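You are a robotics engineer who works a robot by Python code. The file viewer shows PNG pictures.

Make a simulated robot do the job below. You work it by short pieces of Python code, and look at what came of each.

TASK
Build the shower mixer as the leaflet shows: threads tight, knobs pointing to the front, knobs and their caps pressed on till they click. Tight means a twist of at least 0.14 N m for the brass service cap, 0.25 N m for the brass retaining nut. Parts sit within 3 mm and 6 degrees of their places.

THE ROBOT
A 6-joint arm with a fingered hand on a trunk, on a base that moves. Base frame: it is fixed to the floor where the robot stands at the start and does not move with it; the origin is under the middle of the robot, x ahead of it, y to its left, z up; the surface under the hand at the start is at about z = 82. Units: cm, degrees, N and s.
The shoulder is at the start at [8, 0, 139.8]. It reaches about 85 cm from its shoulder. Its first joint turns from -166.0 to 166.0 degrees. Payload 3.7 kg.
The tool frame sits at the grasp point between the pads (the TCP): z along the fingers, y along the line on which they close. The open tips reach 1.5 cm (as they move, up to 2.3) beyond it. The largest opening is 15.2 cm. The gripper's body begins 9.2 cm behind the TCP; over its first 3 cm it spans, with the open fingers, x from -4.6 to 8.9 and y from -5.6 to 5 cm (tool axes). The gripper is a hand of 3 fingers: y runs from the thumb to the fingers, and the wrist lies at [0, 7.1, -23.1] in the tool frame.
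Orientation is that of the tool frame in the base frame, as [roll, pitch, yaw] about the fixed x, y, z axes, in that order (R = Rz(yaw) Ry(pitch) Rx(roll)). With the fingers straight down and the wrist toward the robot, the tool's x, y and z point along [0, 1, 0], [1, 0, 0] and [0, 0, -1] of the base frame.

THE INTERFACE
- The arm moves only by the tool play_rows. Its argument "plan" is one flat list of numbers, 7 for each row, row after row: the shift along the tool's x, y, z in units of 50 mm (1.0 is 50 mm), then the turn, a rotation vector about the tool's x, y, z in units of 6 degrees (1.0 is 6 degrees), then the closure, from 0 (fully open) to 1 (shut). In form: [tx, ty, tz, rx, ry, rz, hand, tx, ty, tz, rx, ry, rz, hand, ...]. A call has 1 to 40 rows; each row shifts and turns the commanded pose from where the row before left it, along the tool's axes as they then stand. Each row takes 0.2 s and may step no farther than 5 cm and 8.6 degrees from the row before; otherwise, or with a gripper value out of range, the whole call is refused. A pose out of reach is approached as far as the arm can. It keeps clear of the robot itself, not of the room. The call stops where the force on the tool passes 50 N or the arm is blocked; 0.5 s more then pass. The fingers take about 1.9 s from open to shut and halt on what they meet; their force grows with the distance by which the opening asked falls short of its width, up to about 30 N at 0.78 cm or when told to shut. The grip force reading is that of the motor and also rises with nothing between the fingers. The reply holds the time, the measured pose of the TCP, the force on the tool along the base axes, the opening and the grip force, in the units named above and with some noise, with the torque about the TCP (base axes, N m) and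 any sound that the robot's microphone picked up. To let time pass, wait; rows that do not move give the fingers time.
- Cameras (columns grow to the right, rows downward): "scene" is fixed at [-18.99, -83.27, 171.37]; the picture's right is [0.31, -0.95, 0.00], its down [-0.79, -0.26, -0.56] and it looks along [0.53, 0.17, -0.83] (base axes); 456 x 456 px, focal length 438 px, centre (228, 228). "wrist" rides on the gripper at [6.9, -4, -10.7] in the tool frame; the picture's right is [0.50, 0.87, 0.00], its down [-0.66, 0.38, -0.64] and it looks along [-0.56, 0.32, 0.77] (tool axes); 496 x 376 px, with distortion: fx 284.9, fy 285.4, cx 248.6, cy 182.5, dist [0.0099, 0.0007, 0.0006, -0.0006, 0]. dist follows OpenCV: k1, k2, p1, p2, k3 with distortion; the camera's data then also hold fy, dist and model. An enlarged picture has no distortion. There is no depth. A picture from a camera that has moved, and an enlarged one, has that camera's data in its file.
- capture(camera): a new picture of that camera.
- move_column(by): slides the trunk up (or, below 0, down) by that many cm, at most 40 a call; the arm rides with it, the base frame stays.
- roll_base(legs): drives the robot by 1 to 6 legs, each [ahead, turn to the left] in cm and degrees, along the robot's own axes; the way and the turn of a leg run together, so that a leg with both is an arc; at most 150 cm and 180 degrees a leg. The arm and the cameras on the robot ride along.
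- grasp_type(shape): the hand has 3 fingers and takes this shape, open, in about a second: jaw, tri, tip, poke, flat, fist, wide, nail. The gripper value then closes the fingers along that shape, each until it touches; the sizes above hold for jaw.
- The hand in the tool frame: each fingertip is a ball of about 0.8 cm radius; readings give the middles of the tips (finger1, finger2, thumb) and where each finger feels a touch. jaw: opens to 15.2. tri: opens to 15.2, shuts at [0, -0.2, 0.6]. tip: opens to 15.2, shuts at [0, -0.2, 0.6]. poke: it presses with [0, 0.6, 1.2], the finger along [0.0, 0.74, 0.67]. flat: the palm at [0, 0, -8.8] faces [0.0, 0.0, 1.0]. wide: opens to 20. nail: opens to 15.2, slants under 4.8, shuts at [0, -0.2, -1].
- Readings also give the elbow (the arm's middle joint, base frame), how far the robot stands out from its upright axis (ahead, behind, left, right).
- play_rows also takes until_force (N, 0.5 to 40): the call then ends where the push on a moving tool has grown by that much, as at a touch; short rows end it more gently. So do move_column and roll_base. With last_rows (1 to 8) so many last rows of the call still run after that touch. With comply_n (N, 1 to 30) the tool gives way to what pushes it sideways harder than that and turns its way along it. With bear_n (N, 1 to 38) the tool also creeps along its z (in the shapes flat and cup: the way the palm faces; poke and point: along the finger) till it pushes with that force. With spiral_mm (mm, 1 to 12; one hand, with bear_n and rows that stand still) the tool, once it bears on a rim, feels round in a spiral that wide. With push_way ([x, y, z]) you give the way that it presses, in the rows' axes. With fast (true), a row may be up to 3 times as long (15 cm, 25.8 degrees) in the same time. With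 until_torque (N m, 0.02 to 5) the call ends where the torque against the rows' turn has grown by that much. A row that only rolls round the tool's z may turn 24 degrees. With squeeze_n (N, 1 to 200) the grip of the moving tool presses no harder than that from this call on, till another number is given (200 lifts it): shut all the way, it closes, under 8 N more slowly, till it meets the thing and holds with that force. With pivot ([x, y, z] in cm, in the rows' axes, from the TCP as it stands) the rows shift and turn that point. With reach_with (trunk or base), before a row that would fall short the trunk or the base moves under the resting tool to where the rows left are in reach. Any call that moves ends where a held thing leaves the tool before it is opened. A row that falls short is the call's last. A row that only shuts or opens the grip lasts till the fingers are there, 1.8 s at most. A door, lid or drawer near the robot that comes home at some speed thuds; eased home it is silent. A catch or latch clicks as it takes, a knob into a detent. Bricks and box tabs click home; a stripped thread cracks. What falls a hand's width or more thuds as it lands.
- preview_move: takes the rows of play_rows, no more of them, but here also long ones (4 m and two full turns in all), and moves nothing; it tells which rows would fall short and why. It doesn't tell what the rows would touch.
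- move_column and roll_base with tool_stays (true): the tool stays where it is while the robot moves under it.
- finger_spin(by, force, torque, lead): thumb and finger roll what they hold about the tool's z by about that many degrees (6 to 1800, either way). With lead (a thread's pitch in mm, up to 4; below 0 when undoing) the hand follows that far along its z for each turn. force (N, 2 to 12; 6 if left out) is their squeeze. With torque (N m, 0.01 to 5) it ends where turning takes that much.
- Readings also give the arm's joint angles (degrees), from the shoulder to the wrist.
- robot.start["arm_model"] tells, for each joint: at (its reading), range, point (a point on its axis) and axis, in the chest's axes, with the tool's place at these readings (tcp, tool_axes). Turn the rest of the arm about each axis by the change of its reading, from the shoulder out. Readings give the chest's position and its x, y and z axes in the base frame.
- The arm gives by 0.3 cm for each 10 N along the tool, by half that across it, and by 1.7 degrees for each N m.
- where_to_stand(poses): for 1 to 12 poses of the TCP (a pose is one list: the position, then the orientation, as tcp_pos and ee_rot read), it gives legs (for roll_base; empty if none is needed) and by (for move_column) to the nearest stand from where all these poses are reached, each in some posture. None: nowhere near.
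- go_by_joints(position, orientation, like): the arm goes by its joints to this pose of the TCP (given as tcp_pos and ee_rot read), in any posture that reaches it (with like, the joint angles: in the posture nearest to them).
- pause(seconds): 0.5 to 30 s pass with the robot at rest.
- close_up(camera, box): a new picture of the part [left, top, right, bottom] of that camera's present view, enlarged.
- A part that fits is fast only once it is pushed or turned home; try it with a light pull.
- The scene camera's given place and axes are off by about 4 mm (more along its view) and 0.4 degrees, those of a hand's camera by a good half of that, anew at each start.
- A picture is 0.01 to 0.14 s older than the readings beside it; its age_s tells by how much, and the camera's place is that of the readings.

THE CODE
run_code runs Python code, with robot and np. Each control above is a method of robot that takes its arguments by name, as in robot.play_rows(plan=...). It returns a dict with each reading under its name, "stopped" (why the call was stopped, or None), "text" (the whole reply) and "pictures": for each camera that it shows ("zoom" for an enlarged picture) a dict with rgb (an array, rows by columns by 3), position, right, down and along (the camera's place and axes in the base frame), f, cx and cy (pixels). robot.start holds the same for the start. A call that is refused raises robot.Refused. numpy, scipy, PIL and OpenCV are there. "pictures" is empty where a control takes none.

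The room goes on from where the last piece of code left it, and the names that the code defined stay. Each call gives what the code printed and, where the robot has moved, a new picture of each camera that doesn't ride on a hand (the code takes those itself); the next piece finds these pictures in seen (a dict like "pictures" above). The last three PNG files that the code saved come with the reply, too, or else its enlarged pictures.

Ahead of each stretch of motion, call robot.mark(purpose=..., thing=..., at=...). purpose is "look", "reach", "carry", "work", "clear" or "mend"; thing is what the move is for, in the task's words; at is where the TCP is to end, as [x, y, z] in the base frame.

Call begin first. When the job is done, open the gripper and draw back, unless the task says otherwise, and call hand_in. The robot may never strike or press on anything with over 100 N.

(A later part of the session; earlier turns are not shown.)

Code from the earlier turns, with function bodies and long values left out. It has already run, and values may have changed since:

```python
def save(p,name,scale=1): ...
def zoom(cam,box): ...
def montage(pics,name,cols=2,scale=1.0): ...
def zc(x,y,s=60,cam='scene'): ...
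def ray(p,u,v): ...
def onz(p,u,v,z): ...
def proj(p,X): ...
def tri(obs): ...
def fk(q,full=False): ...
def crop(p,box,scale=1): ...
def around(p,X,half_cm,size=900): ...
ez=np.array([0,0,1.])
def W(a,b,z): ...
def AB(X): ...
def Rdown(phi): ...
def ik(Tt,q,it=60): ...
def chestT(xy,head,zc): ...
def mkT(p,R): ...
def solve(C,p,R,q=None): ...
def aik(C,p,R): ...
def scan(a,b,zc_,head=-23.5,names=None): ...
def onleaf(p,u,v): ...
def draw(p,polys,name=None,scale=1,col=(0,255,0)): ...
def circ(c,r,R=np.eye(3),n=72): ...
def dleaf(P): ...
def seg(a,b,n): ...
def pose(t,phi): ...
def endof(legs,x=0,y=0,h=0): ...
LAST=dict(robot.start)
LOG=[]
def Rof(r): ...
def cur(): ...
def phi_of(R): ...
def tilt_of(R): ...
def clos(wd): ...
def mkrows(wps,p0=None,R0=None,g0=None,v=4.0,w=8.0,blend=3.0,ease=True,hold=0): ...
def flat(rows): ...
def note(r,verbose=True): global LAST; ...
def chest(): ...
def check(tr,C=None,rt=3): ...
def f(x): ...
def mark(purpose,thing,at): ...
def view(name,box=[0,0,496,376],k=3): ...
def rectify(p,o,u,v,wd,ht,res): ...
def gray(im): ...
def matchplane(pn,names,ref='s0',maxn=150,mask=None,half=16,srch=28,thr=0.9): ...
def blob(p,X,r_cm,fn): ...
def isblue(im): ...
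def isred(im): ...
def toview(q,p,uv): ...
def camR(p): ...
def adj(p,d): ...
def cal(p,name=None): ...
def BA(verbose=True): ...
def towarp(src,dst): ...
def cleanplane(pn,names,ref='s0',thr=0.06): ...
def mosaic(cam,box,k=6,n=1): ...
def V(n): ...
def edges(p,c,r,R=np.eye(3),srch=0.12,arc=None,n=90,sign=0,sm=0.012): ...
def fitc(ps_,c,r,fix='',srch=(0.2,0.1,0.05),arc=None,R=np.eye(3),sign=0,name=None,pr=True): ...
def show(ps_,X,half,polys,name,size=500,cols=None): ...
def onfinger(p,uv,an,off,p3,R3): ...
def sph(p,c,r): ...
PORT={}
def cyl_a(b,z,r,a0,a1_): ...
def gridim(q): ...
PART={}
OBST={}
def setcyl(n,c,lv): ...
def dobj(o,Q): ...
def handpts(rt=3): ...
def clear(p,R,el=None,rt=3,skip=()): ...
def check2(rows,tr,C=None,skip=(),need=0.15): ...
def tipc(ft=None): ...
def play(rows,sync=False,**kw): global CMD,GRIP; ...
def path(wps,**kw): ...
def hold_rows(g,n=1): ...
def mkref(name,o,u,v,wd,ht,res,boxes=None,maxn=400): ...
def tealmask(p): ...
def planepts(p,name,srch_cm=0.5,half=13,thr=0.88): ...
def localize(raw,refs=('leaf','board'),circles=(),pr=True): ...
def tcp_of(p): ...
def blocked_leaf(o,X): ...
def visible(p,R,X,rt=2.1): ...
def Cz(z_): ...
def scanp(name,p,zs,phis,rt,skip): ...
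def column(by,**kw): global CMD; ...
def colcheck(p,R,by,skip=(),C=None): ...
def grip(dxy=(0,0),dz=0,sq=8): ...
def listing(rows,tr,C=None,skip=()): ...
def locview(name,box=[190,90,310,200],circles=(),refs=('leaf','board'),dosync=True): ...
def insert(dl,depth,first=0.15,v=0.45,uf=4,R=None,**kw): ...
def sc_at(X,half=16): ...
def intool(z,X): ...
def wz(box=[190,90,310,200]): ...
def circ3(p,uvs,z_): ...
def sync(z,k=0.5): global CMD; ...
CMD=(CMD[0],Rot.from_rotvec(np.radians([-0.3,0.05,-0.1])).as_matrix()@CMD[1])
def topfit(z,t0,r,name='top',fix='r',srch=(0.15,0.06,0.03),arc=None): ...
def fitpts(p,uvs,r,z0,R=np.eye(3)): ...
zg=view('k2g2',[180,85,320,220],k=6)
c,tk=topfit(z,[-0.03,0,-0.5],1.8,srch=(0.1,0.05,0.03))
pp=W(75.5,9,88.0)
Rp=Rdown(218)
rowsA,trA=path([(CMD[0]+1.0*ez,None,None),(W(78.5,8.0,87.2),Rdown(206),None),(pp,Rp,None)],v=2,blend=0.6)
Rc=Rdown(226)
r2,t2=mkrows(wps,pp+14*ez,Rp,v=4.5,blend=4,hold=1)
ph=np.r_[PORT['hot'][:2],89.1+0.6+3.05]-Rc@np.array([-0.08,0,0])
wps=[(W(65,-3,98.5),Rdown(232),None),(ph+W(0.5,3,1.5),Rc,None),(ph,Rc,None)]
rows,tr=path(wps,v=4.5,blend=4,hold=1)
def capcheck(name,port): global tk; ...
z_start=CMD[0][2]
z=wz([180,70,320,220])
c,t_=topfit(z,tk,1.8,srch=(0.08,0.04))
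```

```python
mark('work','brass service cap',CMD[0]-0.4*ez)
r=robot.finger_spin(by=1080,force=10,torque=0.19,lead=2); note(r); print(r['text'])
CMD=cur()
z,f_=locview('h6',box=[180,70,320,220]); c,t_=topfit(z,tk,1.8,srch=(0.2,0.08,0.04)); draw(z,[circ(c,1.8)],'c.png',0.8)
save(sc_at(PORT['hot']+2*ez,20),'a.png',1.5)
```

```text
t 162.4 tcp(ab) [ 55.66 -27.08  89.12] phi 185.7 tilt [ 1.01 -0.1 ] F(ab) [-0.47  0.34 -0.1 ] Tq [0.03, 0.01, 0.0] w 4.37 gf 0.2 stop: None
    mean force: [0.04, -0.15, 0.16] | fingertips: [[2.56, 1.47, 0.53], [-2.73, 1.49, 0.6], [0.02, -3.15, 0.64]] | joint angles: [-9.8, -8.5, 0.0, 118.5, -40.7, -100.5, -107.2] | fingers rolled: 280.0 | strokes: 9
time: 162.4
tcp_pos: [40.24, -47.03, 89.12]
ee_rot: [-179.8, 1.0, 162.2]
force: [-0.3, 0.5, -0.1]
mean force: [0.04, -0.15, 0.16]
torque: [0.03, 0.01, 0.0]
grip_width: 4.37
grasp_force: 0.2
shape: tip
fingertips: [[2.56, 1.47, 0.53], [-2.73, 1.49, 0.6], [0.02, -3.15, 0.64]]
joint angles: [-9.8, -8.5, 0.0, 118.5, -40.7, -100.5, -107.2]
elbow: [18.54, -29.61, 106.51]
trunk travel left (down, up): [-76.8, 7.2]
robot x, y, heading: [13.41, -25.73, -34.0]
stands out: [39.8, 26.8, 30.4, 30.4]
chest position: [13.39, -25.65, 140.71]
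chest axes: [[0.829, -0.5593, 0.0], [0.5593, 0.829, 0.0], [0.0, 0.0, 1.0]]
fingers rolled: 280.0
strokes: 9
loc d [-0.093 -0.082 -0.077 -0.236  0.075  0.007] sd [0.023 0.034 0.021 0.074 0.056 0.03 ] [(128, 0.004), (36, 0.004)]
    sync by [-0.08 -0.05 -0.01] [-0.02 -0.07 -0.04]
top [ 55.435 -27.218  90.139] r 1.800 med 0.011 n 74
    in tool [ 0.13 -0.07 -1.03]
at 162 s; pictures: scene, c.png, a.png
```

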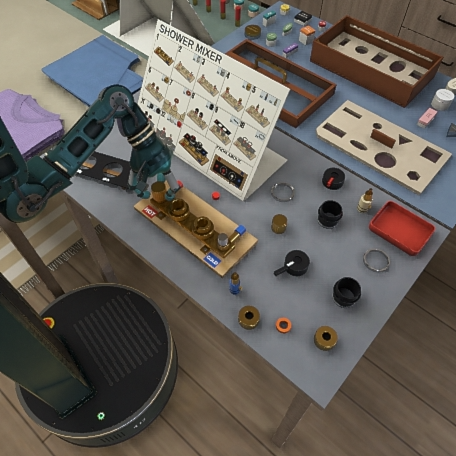

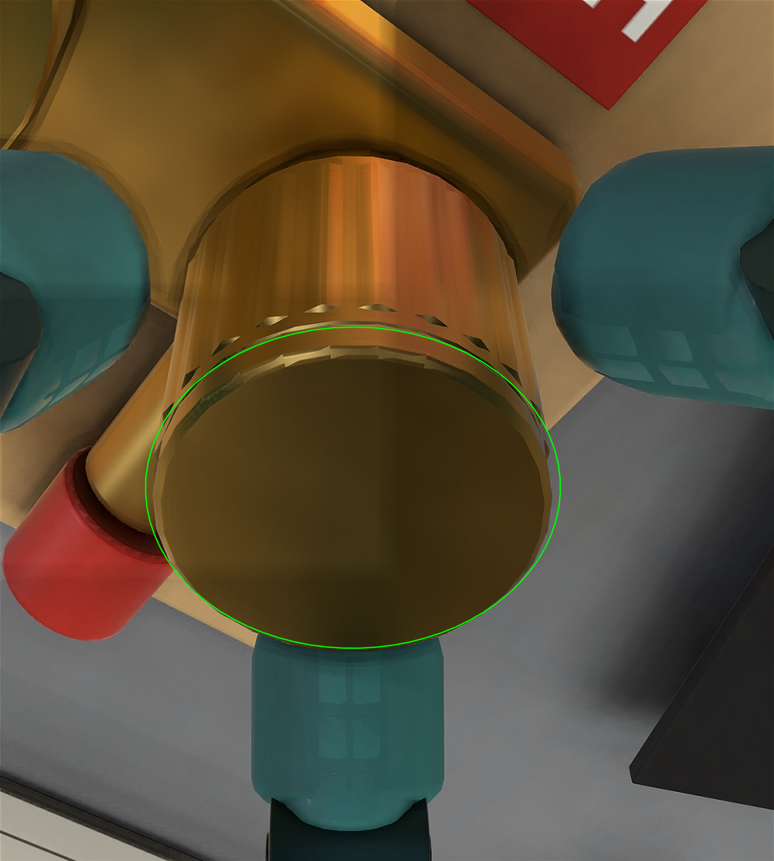

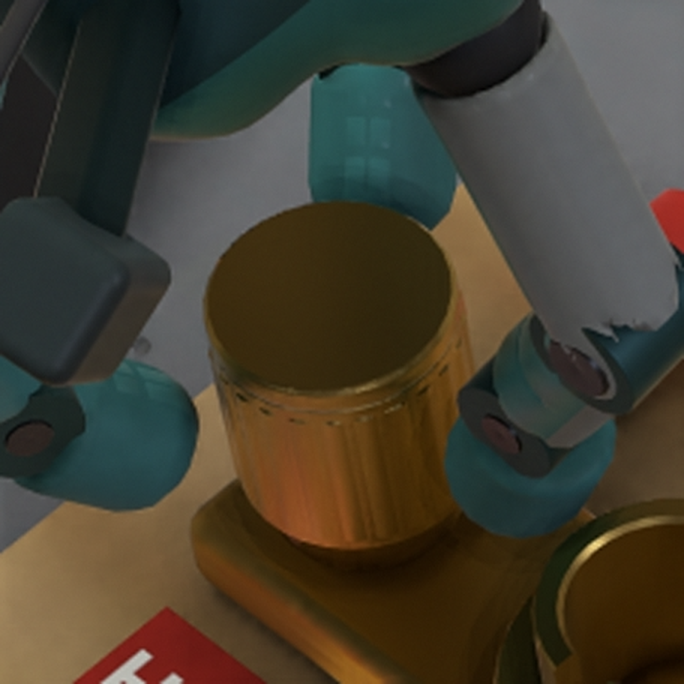

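```python
def ztop(ps_,port,r,z0,arc=None,srch=(0.1,0.05,0.03),name='top'):
    return fitc(ps_,np.r_[PORT[port][:2],z0],r,fix='xyr',srch=srch,arc=arc,name=name)[0]
FAR=[(100,260)]
zs=sc_at(PORT['hot']+2*ez,20)
c1_=ztop([z],'hot',1.8,89.75,FAR); c2_=ztop([zs],'hot',1.8,89.75,FAR)
c3_,_=fitc([z],c1_,1.8,fix='r',srch=(0.04,0.03)); print(intool(z,c3_))
show([z,zs],c1_-1.5*ez,3.2,[circ(c1_,1.8),circ(c1_-3.45*ez,1.8),circ(np.r_[c1_[:2],85.2],1.335)],'a.png',600)
for zc_ in (140.7,147.5):
    print(zc_,[(phi,round(aik(Cz(zc_),np.r_[PORT['hot'][:2],89.2],Rdown(phi))[1])) for phi in range(140,260,10)])
    print(zc_,[(phi,round(aik(Cz(zc_),np.r_[PORT['cold'][:2],89.2],Rdown(phi))[1])) for phi in range(100,230,10)])
print([(phi,clear(np.r_[PORT['hot'][:2],89.2],Rdown(phi),None,3.0,('hot','hotvalve'))) for phi in range(150,260,20)])
```

```text
top [ 55.72  -27.04   89.855] r 1.800 med 0.006 n 40
top [ 55.72  -27.04   89.847] r 1.800 med 0.002 n 35
 [ 55.745 -26.996  89.808] r 1.800 med 0.003 n 89
[-0.19  0.12 -0.69]
140.7 [(140, -13), (150, -8), (160, -2), (170, 4), (180, 10), (190, 16), (200, 23), (210, 25), (220, 23), (230, 22), (240, 11), (250, -3)]
140.7 [(100, -9), (110, -5), (120, 0), (130, 6), (140, 11), (150, 17), (160, 23), (170, 28), (180, 33), (190, 29), (200, 18), (210, 6), (220, -6)]
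147.5 [(140, -2), (150, 3), (160, 9), (170, 15), (180, 21), (190, 28), (200, 35), (210, 39), (220, 37), (230, 29), (240, 15), (250, -2)]
147.5 [(100, 3), (110, 7), (120, 12), (130, 17), (140, 22), (150, 28), (160, 34), (170, 40), (180, 46), (190, 36), (200, 23), (210, 9), (220, -5)]
[(150, (1.2, 'thtip-L')), (170, (0.54, 'thtip-L')), (190, (0.54, 'thtip-L')), (210, (1.2, 'thtip-L')), (230, (2.17, 'thtip-L')), (250, (2.16, 'f1tip-L'))]
at 162 s; pictures: a.png
```

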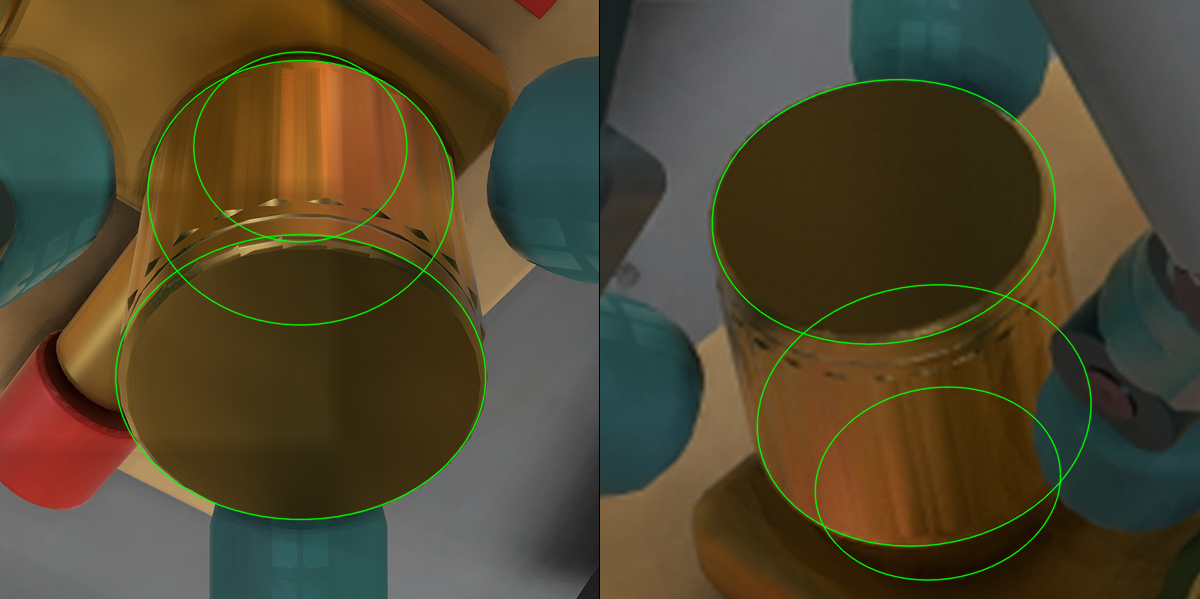

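```python
HELD=None; GRIP=clos(4.37)
column(6.5,tool_stays=True)
z,f_=locview('h7',box=[180,70,320,220]); sync(z,1.0)
print(AB(CMD[0]),phi_of(CMD[1]),tilt_of(CMD[1]),tilt_of(cur()[1]))
def roll(deg,g,step):
    n=int(np.ceil(abs(deg)/step-1e-9)); return np.array([[0,0,0,0,0,deg/n/6,g]]*n,float)
def stroke(back,fwd,opening,tq,sq,step=10,pre=None,release=True):
    g=clos(opening); parts=[] if pre is None else [pre]
    if back>0.5: parts.append(roll(-back,g,23))
    parts+=[hold_rows(1.0),roll(fwd,1.0,step)]
    if release: parts.append(hold_rows(g))
    r=play(np.vstack(parts),until_torque=tq,squeeze_n=sq); return r
pre,tr=path([(np.r_[PORT['hot'][:2],89.25],Rdown(194),clos(4.4))],ease=False,w=8.4); print(pre)
print(robot.preview_move(plan=flat(np.vstack([pre,roll(-49,0.71,23),roll(85,0.71,10)])))['text'])
```

```text
t 164.1 tcp(ab) [ 55.66 -27.09  89.08] phi 185.7 tilt [ 1.01 -0.1 ] F(ab) [-0.8   0.09  0.8 ] Tq [0.0, -0.03, 0.01] w 4.37 gf 0.1 stop: None
    fingertips: [[2.56, 1.47, 0.53], [-2.73, 1.49, 0.6], [0.02, -3.15, 0.64]] | joint angles: [-9.7, -9.4, 0.0, 105.1, -39.8, -89.5, -98.0]
    chest dz 6.48 meas-cmd [ 0.08  0.04 -0.03]
loc d [-0.093 -0.068 -0.081 -0.229  0.078  0.009] sd [0.023 0.034 0.021 0.074 0.057 0.03 ] [(128, 0.004), (36, 0.005)]
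    sync by [ 0.01 -0.01 -0.04] [0.01 0.   0.  ]
    sync by [0. 0. 0.] [0. 0. 0.]
[ 55.58 -27.15  89.07] 185.68521167508013 [ 1.05 -0.09] [ 1.01 -0.1 ]
[[-0.03  0.02 -0.04 -0.04  0.17 -1.39  0.71]]
every row is in reach
fingertips at the last pose, as now bent (base frame): [[39.7, -44.0, 88.7], [43.4, -47.8, 88.7], [38.3, -49.1, 88.7]]
at 164 s; pictures: scene, 646_zoom.png, 647_zoom.png, 648_zoom.png
```

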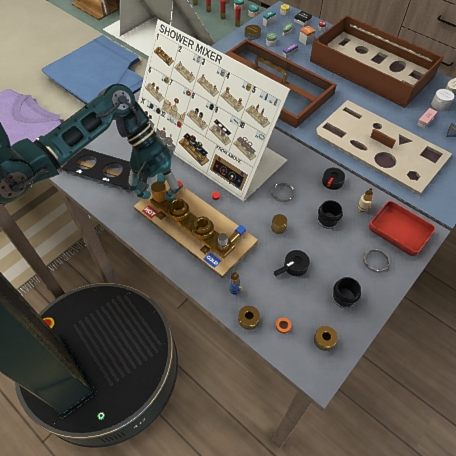

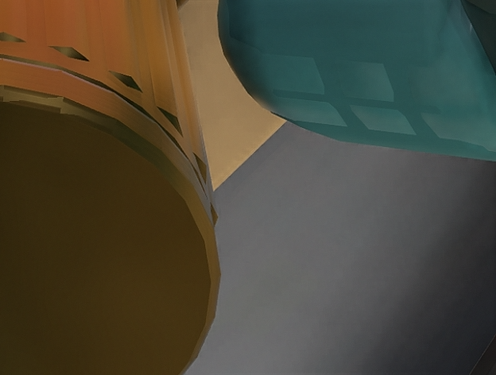

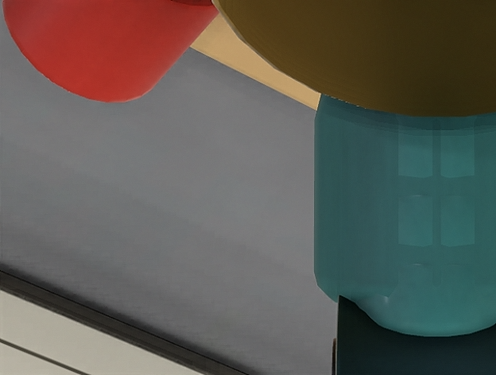

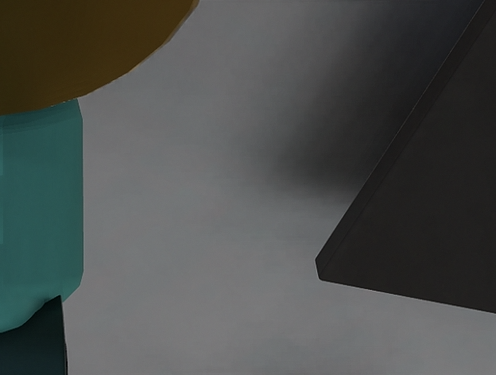

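```python
mark('work','brass service cap',np.r_[PORT['hot'][:2],89.25])
r=stroke(49,85,4.4,0.17,12,pre=pre,release=False); print(tipc())
zs=sc_at(PORT['hot']+2*ez,20); c2_=ztop([zs],'hot',1.8,89.8,FAR); draw(zs,[circ(c2_,1.8)],'a.png',1.2)
```

```text
t 168.1 tcp(ab) [ 55.98 -27.22  89.35] phi 157.4 tilt [-0.32 -0.52] F(ab) [ 0.11 -3.01  0.1 ] Tq [-0.02, 0.02, 0.01] w 3.01 gf 12.0 stop: None
    fingertips: [[2.16, 1.18, 0.61], [-2.03, 1.14, 0.43], [-0.02, -2.19, 0.58]] | touch: [[1.57, 1.09, 0.68], [-1.48, 0.84, 0.61], [0.05, -1.68, 0.63]] | joint angles: [-9.0, -2.7, 0.0, 99.0, -39.8, -108.4, -77.8] | joints allow a turn about the tool's z of: [10.0, -90.0]
    meas-cmd [ 0.26 -0.18  0.1 ] [-0.35  0.5  -0.6 ]
(array([0.07, 0.14, 0.54]), np.float64(2.3307389962617244))
top [ 55.72  -27.04   89.826] r 1.800 med 0.002 n 21
at 168 s; pictures: scene, a.png
```

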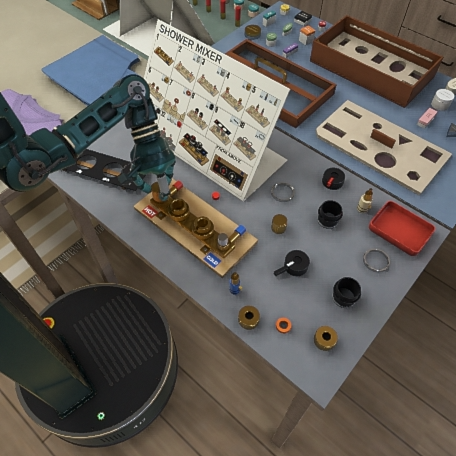

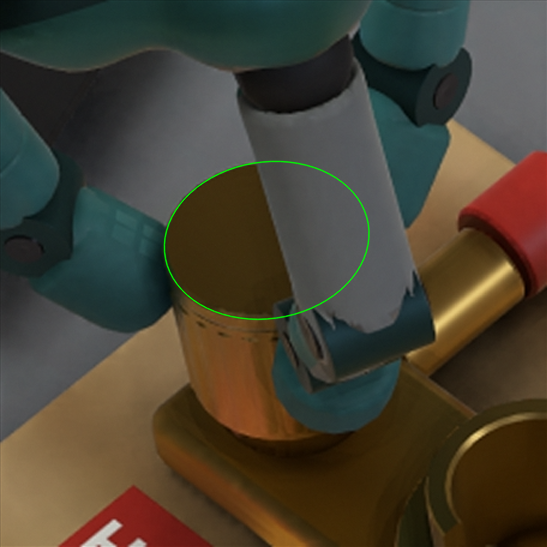

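```python
def strokes(n,phi_hi,span,opening,tq,sq,step=10,shift=None):
    g=clos(opening)
    for i in range(n):
        parts=[hold_rows(g)] if GRIP>0.99 else []
        R=CMD[1]
        if shift is not None and i==0:
            Rn=Rdown(phi_of(R)+8); r0,_=mkrows([(CMD[0]+shift,Rn,g)],CMD[0],R,g,ease=False,w=8.5); parts.append(r0); R=Rn
        back=(phi_hi-phi_of(R)+180)%360-180
        if back>0.5: parts.append(roll(-back,g,23))
        parts+=[hold_rows(1.0),roll(span,1.0,step)]
        r=play(np.vstack(parts),until_torque=tq,squeeze_n=sq)
        if r['stopped']: return r
    return r
import io,contextlib
def quiet(f,*a,**k):
    n0=len(LOG)
    with contextlib.redirect_stdout(io.StringIO()): r=f(*a,**k)
    for l in LOG[n0:]:
        print('t %.1f'%l['time'],AB(l['tcp_pos']),'phi %.1f'%phi_of(Rof(l)),'F',AB(l['force']),'Tq',l['torque'],'gf',l['grasp_force'],'tipc',tipc(l['fingertips'])[0][:2],l['stopped'],[x for x in l['text'].split('\n') if 'sound' in x or 'heard' in x])
    return r
r=quiet(strokes,4,243,85,4.4,0.17,12,shift=W(-0.08,0.08,-0.05))
zs=sc_at(PORT['hot']+2*ez,20); c2_=ztop([zs],'hot',1.8,89.7,FAR); draw(zs,[circ(c2_,1.8)],'a.png',1.2)
```

```text
t 173.3 [ 55.93 -26.99  89.2 ] phi 157.6 F [ 1.11 -1.81 -0.2 ] Tq [-0.03, 0.0, 0.02] gf 11.9 tipc [0.1  0.07] None []
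t 178.5 [ 55.9  -26.96  89.16] phi 157.7 F [ 2.77 -1.85  0.  ] Tq [-0.05, -0.01, 0.02] gf 12.1 tipc [-0.    0.01] None []
t 183.5 [ 55.91 -26.92  89.16] phi 157.8 F [ 2.09 -2.8   0.3 ] Tq [-0.04, 0.0, 0.02] gf 12.1 tipc [-0.   -0.01] None []
t 188.6 [ 55.92 -27.01  89.31] phi 157.6 F [ 2.74 -0.77  0.  ] Tq [-0.04, 0.0, -0.01] gf 11.8 tipc [0.19 0.02] None []
top [ 55.72  -27.04   89.693] r 1.800 med 0.001 n 20
at 189 s; pictures: scene, a.png
```

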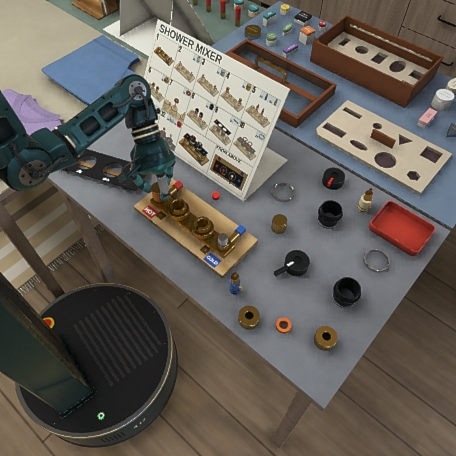

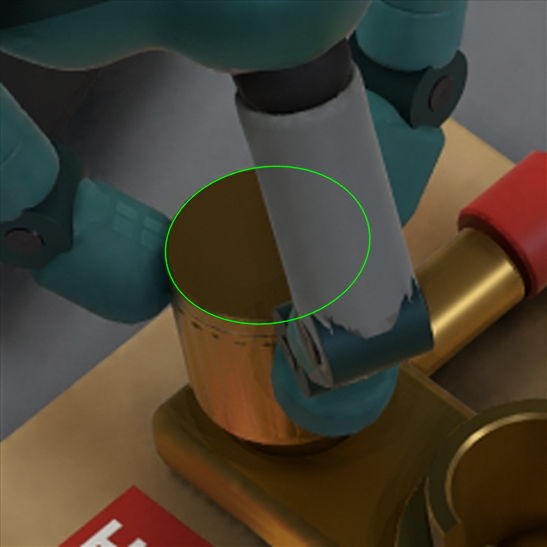

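```python
r=quiet(strokes,5,243,85,4.4,0.17,12,shift=W(-0.03,0,-0.1))
zs=sc_at(PORT['hot']+2*ez,20); c2_=ztop([zs],'hot',1.8,89.55,FAR); draw(zs,[circ(c2_,1.8)],'a.png',1.2); print(r['text'])
```

```text
t 193.7 [ 55.9  -27.01  89.07] phi 157.6 F [ 4.18 -0.58  0.1 ] Tq [-0.02, -0.04, 0.03] gf 11.7 tipc [ 0.12 -0.06] None []
t 199.2 [ 55.74 -26.99  89.11] phi 158.0 F [ 2.59 -3.45  0.1 ] Tq [-0.03, -0.02, 0.04] gf 12.0 tipc [ 0.07 -0.02] None []
t 204.7 [ 55.98 -26.94  89.07] phi 157.9 F [ 5.39 -1.36  0.3 ] Tq [-0.03, 0.01, 0.02] gf 11.9 tipc [ 0.14 -0.07] None []
t 210.4 [ 55.88 -26.99  89.15] phi 157.9 F [ 4.78 -3.48 -0.7 ] Tq [-0.01, -0.03, 0.04] gf 12.1 tipc [ 0.09 -0.1 ] None []
t 216.0 [ 55.9  -27.03  89.06] phi 173.2 F [ 0.29  0.34 -0.6 ] Tq [0.01, 0.01, -0.06] gf 12.1 tipc [ 0.04 -0.11] stopped in row 15: the torque grew by the amount asked; the commanded pose is now the measured one []
top [ 55.72  -27.04   89.519] r 1.800 med 0.003 n 32
time: 216.0
tcp_pos: [40.49, -47.08, 89.06]
ee_rot: [-179.9, 0.1, 149.7]
force: [0.4, 0.2, -0.6]
torque: [0.01, 0.01, -0.06]
grip_width: 3.14
grasp_force: 12.1
shape: tip
fingertips: [[1.99, 1.11, 0.61], [-1.92, 1.11, 0.57], [0.01, -2.41, 0.58]]
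touch: [[1.57, 0.91, 0.59], [-1.4, 0.84, 0.57], [-0.04, -1.87, 0.56]]
joint angles: [-10.1, -6.0, 0.0, 102.0, -40.4, -98.8, -88.9]
elbow: [19.81, -30.19, 113.19]
joints allow a turn about the tool's z of: [20.0, -70.0]
trunk travel left (down, up): [-83.2, 0.8]
robot x, y, heading: [13.41, -25.73, -34.0]
stands out: [40.3, 26.8, 30.4, 30.4]
chest position: [13.34, -25.68, 147.3]
chest axes: [[0.8289, -0.5593, 0.0004], [0.5593, 0.8289, 0.0], [-0.0003, 0.0002, 1.0]]
stopped in row 15: the torque grew by the amount asked; the commanded pose is now the measured one
at 216 s; pictures: scene, a.png
```

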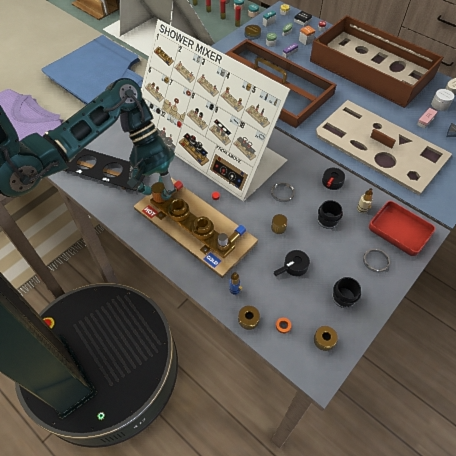

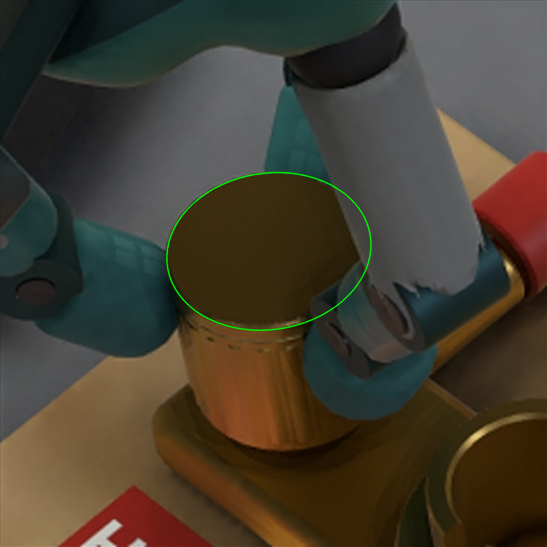

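```python
def snug(target,first=5,maxdeg=20):
    tot=0; d=first; out=[]
    while tot<maxdeg:
        r=quiet(play,np.vstack([roll(d,1.0,3),hold_rows(1.0,1)])); tot+=d; tq=r['torque'][2]; out.append((tot,tq))
        if tq>=target or r['stopped']: break
        k=(out[-1][1]-out[-2][1])/(out[-1][0]-out[-2][0]) if len(out)>1 else 0.03
        d=float(np.clip((target+0.02-tq)/max(k,0.015),1.5,5))
    print(out); return out
o=snug(0.19)
```

```text
t 217.1 [ 55.9  -27.01  89.08] phi 168.7 F [ 1.09 -2.25  0.6 ] Tq [-0.01, -0.01, 0.25] gf 12.2 tipc [ 0.04 -0.18] None []
[(5, 0.25)]
at 217 s; pictures: scene
```

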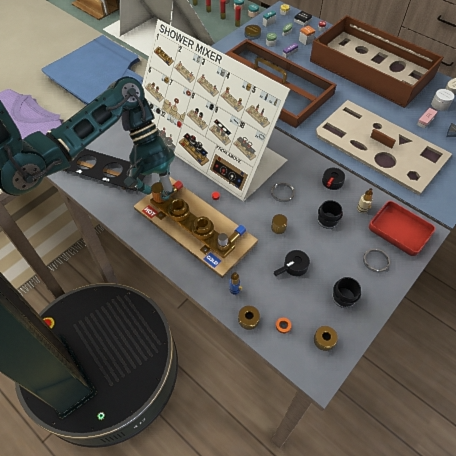

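```python
mark('clear','brass service cap',CMD[0]+5*ez)
quiet(play,hold_rows(clos(4.6))); HELD=None
z,f_=locview('h8',box=[180,70,320,220]); c=ztop([z],'hot',1.8,89.5,FAR); draw(z,[circ(c,1.8)],'c.png',0.5)
setcyl('hotvalve',PORT['hot'],[(2.75,1.85)])
zs=sc_at(PART['cap1']['c']+2*ez,20); cc1,_=fitc([zs],np.r_[PART['cap1']['c'][:2],85.7],1.8,fix='zr',name='cap1')
pg=np.r_[cc1[:2],85.45]
for phi in (185,195,205): print(phi,aik(Cz(139.8),pg,Rdown(phi))[0].round(),clear(pg,Rdown(phi),None,3.1,('cap1','table')))
R=Rdown(197); pp=np.r_[cc1[:2],95.6]
rows,tr=path([(CMD[0]+4.5*ez,None,None),(W(63,-42,95),Rdown(190),None),(pp,R,None)],v=4.6,blend=4)
mark('reach','second brass service cap',pg)
colcheck(pp,R,-7.5)
if check2(rows,tr,skip=('hot','hotvalve'),need=0.4):
    play(rows); column(-7.5)
    z,f_=locview('k1',box=[170,50,330,200],refs=('leaf',))
    c,r_=fitc([z],cc1,1.8,fix='zr',name='cap1',srch=(0.25,0.1,0.04)); draw(z,[circ(c,r_)],'a.png',0.6)
```

```text
t 218.3 [ 55.79 -26.85  89.27] phi 168.3 F [-0.61 -0.59  0.3 ] Tq [-0.03, -0.02, -0.01] gf 0.1 tipc [-0.04  0.02] None []
loc d [-0.013 -0.087 -0.053 -0.2    0.014 -0.104] sd [0.018 0.047 0.024 0.106 0.042 0.022] [(160, 0.005), (36, 0.004)]
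    sync by [-0.24  0.13  0.18] [ 0.03  0.01 -0.03]
top [ 55.72 -27.04  89.52] r 1.800 med 0.008 n 38
cap1 [ 69.878 -53.634  85.7  ] r 1.800 med 0.008 n 81
185 [  24.   32.    0.   56.  -33.  -64. -122.] (2.62, 'f1tip-board')
195 [  25.   30.    0.   60.  -28.  -60. -133.] (2.43, 'f1tip-board')
205 [  27.   29.    0.   63.  -21.  -56. -146.] (2.41, 'f1tip-board')
  column (1.44, 'thtip-cap1')
  rows 10 joint margin (7.3, array([  -9.,   -5.,    0.,  110.,  -42., -108.,  -93.])) clear (1.45, 'thtip-L') elbow z 113 | every row is in reach
t 220.9 tcp(ab) [ 69.95 -53.49  95.59] phi 196.9 tilt [ 0.03 -0.1 ] F(ab) [ 0.56  0.46 -0.4 ] Tq [0.03, -0.02, 0.02] w 4.51 gf 0.0 stop: None
    fingertips: [[2.69, 1.6, 0.57], [-2.63, 1.57, 0.61], [0.02, -3.0, 0.7]] | joint angles: [25.4, 29.7, 0.0, 66.4, -25.5, -64.6, -138.3] | joints allow a turn about the tool's z of: [60.0, -20.0]
    meas-cmd [ 0.07  0.14 -0.01] [-0.1   0.01 -0.1 ]
t 222.4 tcp(ab) [ 69.97 -53.67  88.08] phi 196.9 tilt [ 0.06 -0.19] F(ab) [-0.06 -0.35  0.5 ] Tq [0.01, 0.0, 0.02] w 4.51 gf 0.0 stop: None
    fingertips: [[2.69, 1.6, 0.57], [-2.63, 1.57, 0.61], [0.02, -3.0, 0.7]] | joint angles: [25.3, 29.8, 0.0, 66.3, -25.6, -64.6, -138.2]
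    chest dz -7.51 meas-cmd [ 0.09 -0.04 -0.02]
loc d [-0.193 -0.083 -0.087 -0.193 -0.003  0.032] sd [0.043 0.048 0.052 0.112 0.1   0.078] [(74, 0.003)]
    sync by [ 0.13 -0.1   0.01] [-0.17 -0.16 -0.08]
cap1 [ 69.871 -53.625  85.7  ] r 1.800 med 0.007 n 84
at 222 s; pictures: scene, c.png, a.png
```

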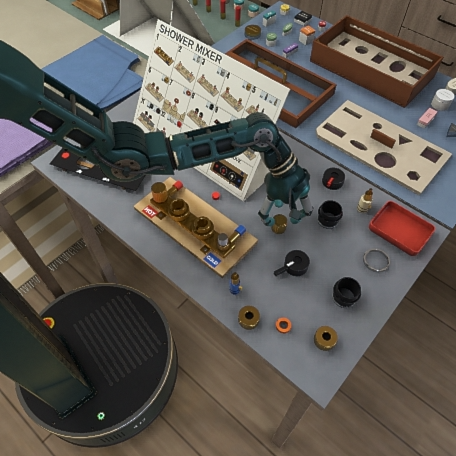

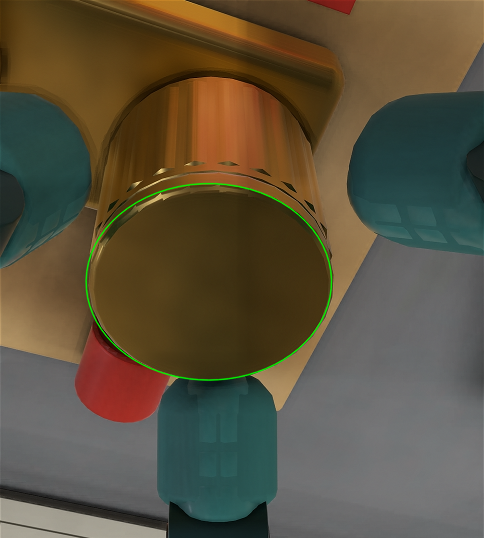

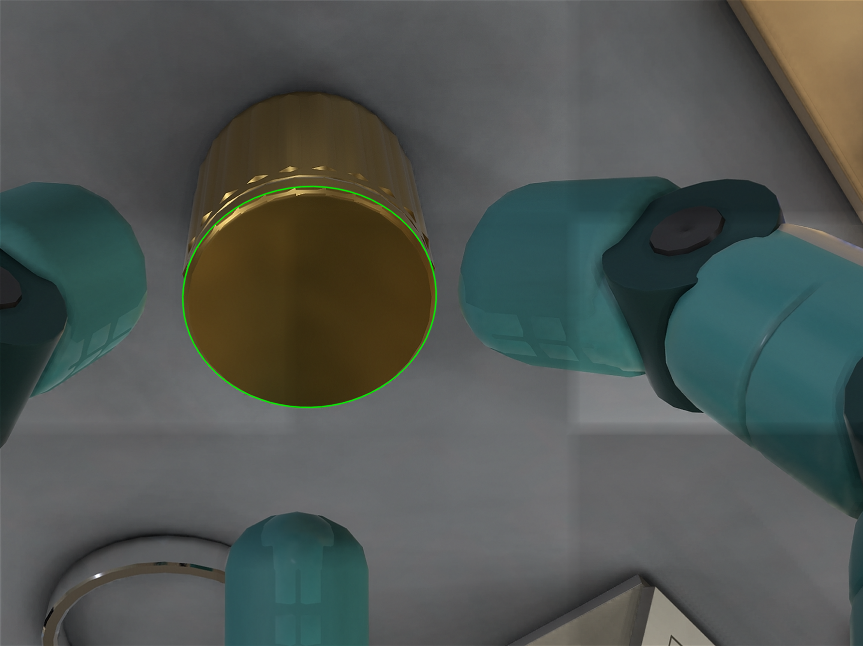

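```python
cc1=c; pg=np.r_[cc1[:2],85.4]
rows,tr=path([(pg+1.9*ez,None,None),(pg,None,None)],v=1.5,blend=0.5)
play(rows)
z=wz([180,85,320,220]); c,t_=topfit(z,[0,0,-0.3],1.8,fix='zr',srch=(0.15,0.06))
if np.linalg.norm(t_[:2])<0.3:
    grip(t_[:2]*0.6,sq=12)
    zg=view('k1g',[180,85,320,220],k=6); z=cal(zg); c,tk=topfit(z,[-0.08,0,-0.32],1.8,srch=(0.06,0.04,0.03)); draw(z,[circ(c,1.8),circ(c-3.45*ez,1.8)],'b.png',0.5)
    HELD=2.45; del OBST['cap1']
    Rc=Rdown(202); ph=np.r_[PORT['cold'][:2],89.1+0.6+3.15]
    mark('carry','second brass service cap',ph-3.3*ez)
    column(7.6)
    rows,tr=path([(ph+W(2.5,-1,1.0),Rc,None),(ph,Rc,None)],v=4,blend=2,hold=1)
    if check2(rows,tr,need=1):
        play(rows); z,c,cb=capcheck('c6','cold')
```

```text
t 223.3 tcp(ab) [ 69.8  -53.54  85.38] phi 196.9 tilt [-0.07 -0.12] F(ab) [0.63 0.06 0.5 ] Tq [0.0, 0.0, 0.0] w 4.51 gf 0.0 stop: None
    fingertips: [[2.69, 1.6, 0.57], [-2.63, 1.57, 0.61], [0.02, -3.0, 0.7]] | joint angles: [25.4, 29.7, 0.0, 60.6, -26.9, -59.4, -135.5] | joints allow a turn about the tool's z of: [50.0, -20.0]
    meas-cmd [-0.07  0.09 -0.02] [-0.    0.19 -0.06]
top [ 69.965 -53.607  85.654] r 1.800 med 0.015 n 89
    in tool [-0.13 -0.02 -0.3 ]
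t 224.5 tcp(ab) [ 69.82 -53.51  85.31] phi 196.9 tilt [ 0.06 -0.19] F(ab) [ 0.24 -0.55  0.  ] Tq [0.05, -0.01, -0.01] w 3.25 gf 11.5 stop: None
    fingertips: [[2.1, 1.18, 0.65], [-2.13, 1.25, 0.66], [-0.07, -2.23, 0.61]] | touch: [[1.5, 1.06, 0.59], [-1.63, 0.79, 0.64], [0.07, -1.74, 0.48]] | joint angles: [25.3, 29.8, 0.0, 60.5, -27.0, -59.4, -135.3] | joints allow a turn about the tool's z of: [50.0, -20.0]
    meas-cmd [-0.13  0.1  -0.09] [-0.12  0.1  -0.06]
    tips (array([-0.03,  0.14,  0.64]), np.float64(2.3720490338274587))
top [ 69.913 -53.587  85.736] r 1.800 med 0.008 n 56
    in tool [-0.08  0.06 -0.37]
t 225.9 tcp(ab) [ 69.88 -53.66  93.08] phi 196.9 tilt [ 0.03 -0.1 ] F(ab) [-0.2 -0.3 -0.2] Tq [-0.02, -0.01, 0.02] w 3.19 gf 11.5 stop: None
    fingertips: [[2.1, 1.18, 0.65], [-1.96, 1.18, 0.61], [0.0, -2.23, 0.59]] | touch: [[1.46, 1.0, 0.65], [-1.6, 0.78, 0.6], [0.0, -1.64, 0.49]] | joint angles: [25.3, 29.9, 0.0, 60.1, -27.1, -59.2, -135.2]
    chest dz 7.64 meas-cmd [-0.07 -0.05  0.08]
  rows 6 joint margin (17.6, array([  33.,    3.,    0.,  100.,  -17.,  -66., -154.])) clear (2.56, 'f1tip-coldvalve') elbow z 113 | every row is in reach
t 227.8 tcp(ab) [ 55.52 -47.95  92.78] phi 201.7 tilt [-0.07  0.19] F(ab) [ 0.17 -0.14 -0.5 ] Tq [-0.02, 0.0, 0.0] w 3.21 gf 11.9 stop: None
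    fingertips: [[1.99, 1.22, 0.62], [-1.96, 1.18, 0.61], [0.0, -2.23, 0.59]] | touch: [[1.48, 1.02, 0.56], [-1.57, 0.84, 0.6], [0.15, -1.71, 0.48]] | joint angles: [33.6, 2.6, 0.0, 100.5, -16.6, -66.8, -154.2] | joints allow a turn about the tool's z of: [90.0, -10.0]
    meas-cmd [-0.15  0.1  -0.07] [ 0.2  -0.01 -0.3 ]
loc d [-0.051 -0.154  0.016 -0.263  0.003 -0.02 ] sd [0.017 0.023 0.014 0.037 0.036 0.027] [(210, 0.003), (30, 0.002)]
    sync by [-0.25 -0.01 -0.03] [ 0.24 -0.15 -0.25]
top [ 55.456 -47.874  93.126] r 1.800 med 0.006 n 87
    in tool [-0.1   0.16 -0.3 ]
foot [ 55.432 -47.858  89.676] r 1.800 med 0.002 n 22
[-0.08  0.17  3.15] (array([0.03, 0.05, 0.61]), np.float64(2.2837339948380952)) (array([0.01, 0.05, 0.55]), np.float64(1.7644367775907364))
at 228 s; pictures: scene, b.png, c.png
```

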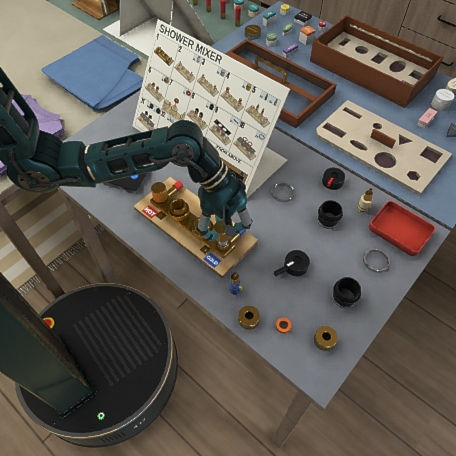

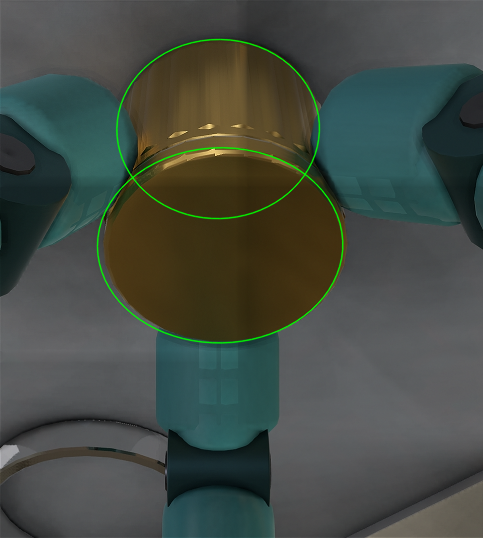

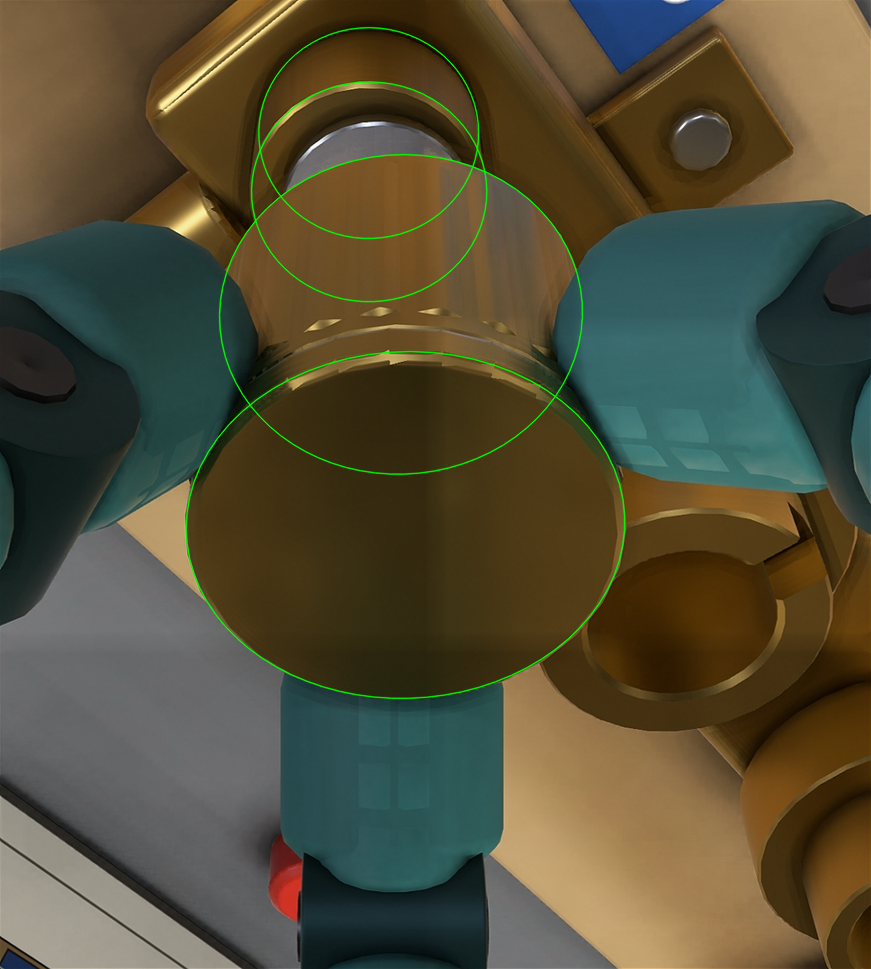

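```python
PORT['cold']=W(55.68,-48.04,86.87)
z_start=CMD[0][2]
insert(W(0.265,-0.13,0),3.7,first=0.2,v=0.35,uf=4)
print('descent',z_start-cur()[0][2])
zs=sc_at(PORT['cold']+2*ez,20); z=wz([180,70,320,220]); c,t_=topfit(z,tk,1.8,srch=(0.08,0.04)); montage([draw(z,[circ(c,1.8)]),zs['rgb']],'c.png',2,1.2)
```

```text
shift [ 0.27 -0.13  0.  ] rows 1 10
t 230.7 tcp(ab) [ 55.89 -48.09  89.56] phi 201.7 tilt [-0.07  0.19] F(ab) [ 0.1  -0.72  0.8 ] Tq [-0.04, 0.02, 0.01] w 3.19 gf 12.1 stop: stopped in row 11: the force on the tool changed by as much as was asked; the commanded pose now lies on the row's line, as far along as the tool got
    fingertips: [[2.1, 1.16, 0.66], [-1.96, 1.18, 0.61], [0.0, -2.23, 0.59]] | touch: [[1.5, 1.0, 0.59], [-1.56, 0.77, 0.57], [0.15, -1.69, 0.53]] | joint angles: [33.3, 2.9, 0.0, 93.0, -17.8, -59.9, -151.6] | joints allow a turn about the tool's z of: [110.0, -10.0] | stopped in row 11: the force on the tool changed by as much as was asked; the commanded pose now lies on the row's line, as far along as the tool got
    meas-cmd [0.2  0.1  0.44] [ 0.08  0.07 -0.17]
descent 3.2643570816508145
top [ 55.692 -47.921  89.928] r 1.800 med 0.006 n 90
    in tool [-0.08  0.17 -0.32]
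at 231 s; pictures: scene, c.png
```

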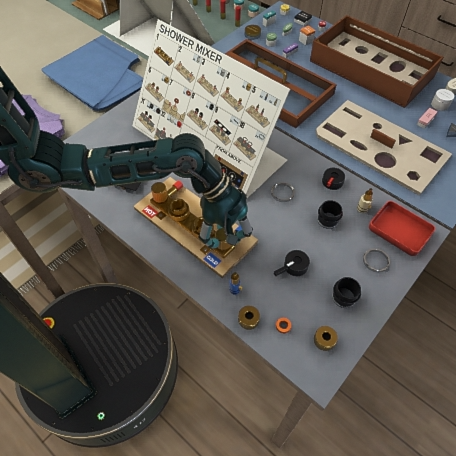

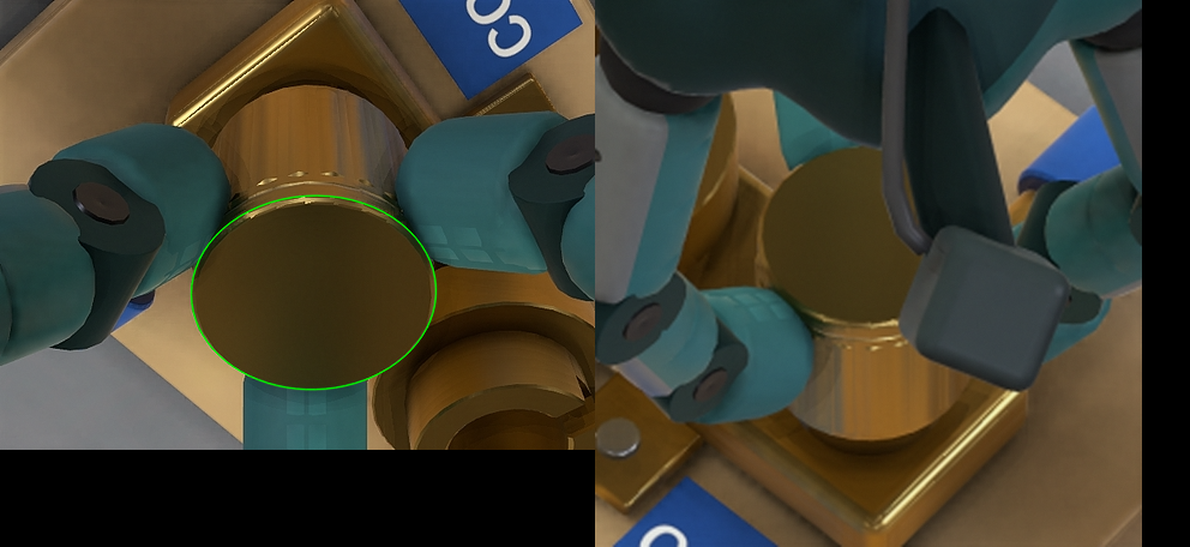

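```python
print([(phi,round(aik(chest(),CMD[0],Rdown(phi))[1]),clear(CMD[0],Rdown(phi),None,3.0,('cold','coldvalve'))) for phi in (108,130,150,170,190,204)])
mark('work','second brass service cap',CMD[0]-0.4*ez)
r=quiet(play,np.vstack([[[0,0,0.06/5,0,0,0,1.0]],roll(92,1.0,10)]),until_torque=0.17,squeeze_n=12); HELD=None
if not r['stopped']: r=quiet(strokes,3,204,94,4.4,0.17,12,step=11)
zs=sc_at(PORT['cold']+2*ez,20); c2_=ztop([zs],'cold',1.8,89.75,FAR); draw(zs,[circ(c2_,1.8)],'a.png',1.2)
```

```text
[(108, 6, (0.66, 'f1tip-R')), (130, 16, (0.57, 'f1tip-R')), (150, 27, (1.18, 'f1tip-R')), (170, 39, (2.24, 'f1tip-R')), (190, 35, (2.42, 'f2tip-R')), (204, 18, (1.62, 'f2tip-R'))]
t 233.4 [ 55.6  -48.04  89.51] phi 110.0 F [-2.4   1.25  1.2 ] Tq [0.0, 0.04, -0.01] gf 11.5 tipc [0.09 0.12] None []
t 239.1 [ 55.72 -48.1   89.46] phi 110.1 F [-3.76 -1.63  0.4 ] Tq [0.01, 0.03, 0.01] gf 12.4 tipc [0.12 0.12] None []
t 245.4 [ 55.71 -48.1   89.46] phi 109.9 F [-2.98 -0.42 -0.1 ] Tq [0.01, 0.02, 0.03] gf 12.1 tipc [0.15 0.07] None []
t 251.0 [ 55.59 -48.14  89.48] phi 110.3 F [-3.06 -1.99  0.4 ] Tq [0.02, -0.02, 0.07] gf 12.0 tipc [0.15 0.07] None []
top [ 55.68  -48.04   89.779] r 1.800 med 0.003 n 25
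at 251 s; pictures: scene, a.png
```

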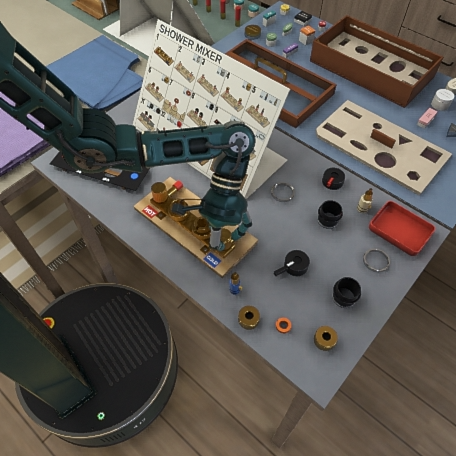

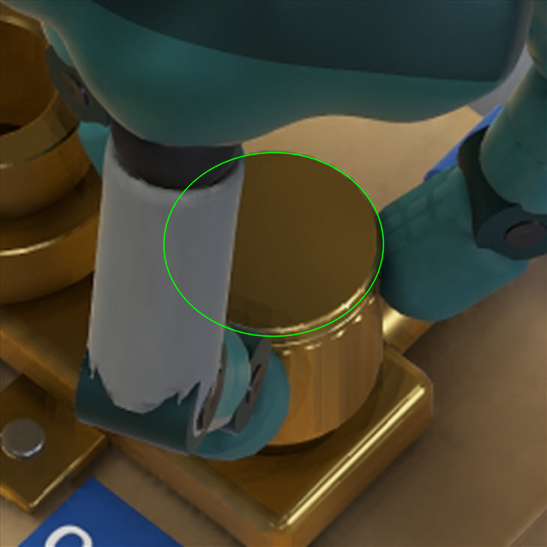

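```python
r=quiet(strokes,10,204,94,4.4,0.17,12,step=11,shift=W(0.02,0.05,-0.22))
zs=sc_at(PORT['cold']+2*ez,20); c2_=ztop([zs],'cold',1.8,89.5,FAR); draw(zs,[circ(c2_,1.8)],'a.png',1.2)
```

```text
t 256.7 [ 55.75 -48.19  89.26] phi 110.3 F [-3.54 -2.63  0.5 ] Tq [0.02, 0.02, 0.04] gf 11.9 tipc [0.15 0.05] None []
t 262.4 [ 55.73 -48.17  89.27] phi 110.3 F [-2.99 -3.15  0.4 ] Tq [-0.04, 0.02, 0.04] gf 12.0 tipc [0.12 0.06] None []
t 268.1 [ 55.74 -48.17  89.26] phi 110.4 F [-3.39 -3.    0.6 ] Tq [0.03, 0.05, 0.02] gf 11.9 tipc [0.13 0.  ] None []
t 274.6 [ 55.71 -48.15  89.31] phi 110.3 F [-2.78 -1.64  0.3 ] Tq [0.02, 0.01, 0.04] gf 12.6 tipc [ 0.14 -0.01] None []
t 280.0 [ 55.71 -48.16  89.26] phi 110.2 F [-2.02 -5.13  0.  ] Tq [0.01, 0.04, 0.05] gf 12.2 tipc [ 0.14 -0.01] None []
t 286.5 [ 55.72 -47.99  89.33] phi 110.3 F [-3.51 -3.71  0.  ] Tq [0.0, 0.05, 0.06] gf 12.0 tipc [ 0.14 -0.01] None []
t 292.6 [ 55.81 -48.11  89.27] phi 110.3 F [-2.2  -0.96 -0.1 ] Tq [0.03, 0.02, 0.04] gf 12.4 tipc [ 0.14 -0.01] None []
t 298.4 [ 55.83 -48.1   89.29] phi 125.1 F [ 0.46 -2.31 -0.4 ] Tq [0.0, -0.02, -0.15] gf 12.6 tipc [0.1  0.01] stopped in row 16: the torque grew by the amount asked; the commanded pose is now the measured one []
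top [ 55.68  -48.04   89.458] r 1.800 med 0.003 n 22
at 298 s; pictures: scene, a.png
```

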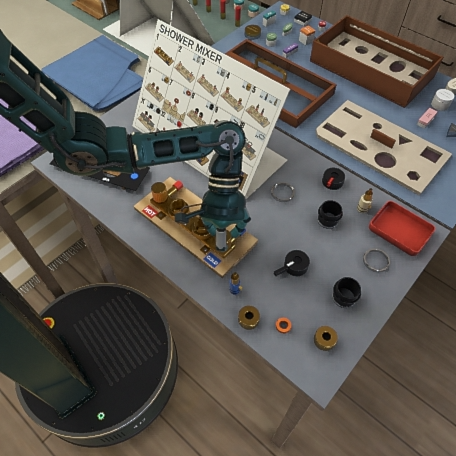

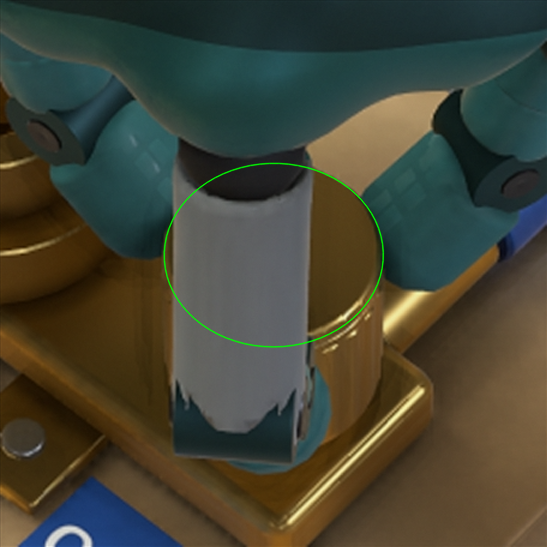

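```python
def snug(target,first=5,maxdeg=25):
    tot=0; d=first; out=[]
    while tot<maxdeg:
        r=quiet(play,np.vstack([roll(d,1.0,3),hold_rows(1.0,1)])); tot+=d; tq=r['torque'][2]; out.append((round(tot,1),tq))
        if tq>=target or r['stopped']: break
        k=(out[-1][1]-out[-2][1])/(out[-1][0]-out[-2][0]) if len(out)>1 else 0.045
        d=float(np.clip((target+0.04-tq)/max(k,0.015),1.0,4))
    print(out); return out
o=snug(0.2,first=6)
```

```text
t 300.2 [ 55.83 -48.12  89.29] phi 119.8 F [ 0.22 -1.76 -0.1 ] Tq [-0.01, 0.02, 0.2] gf 12.0 tipc [0.1  0.01] None []
[(6, 0.2)]
at 300 s; pictures: scene
```

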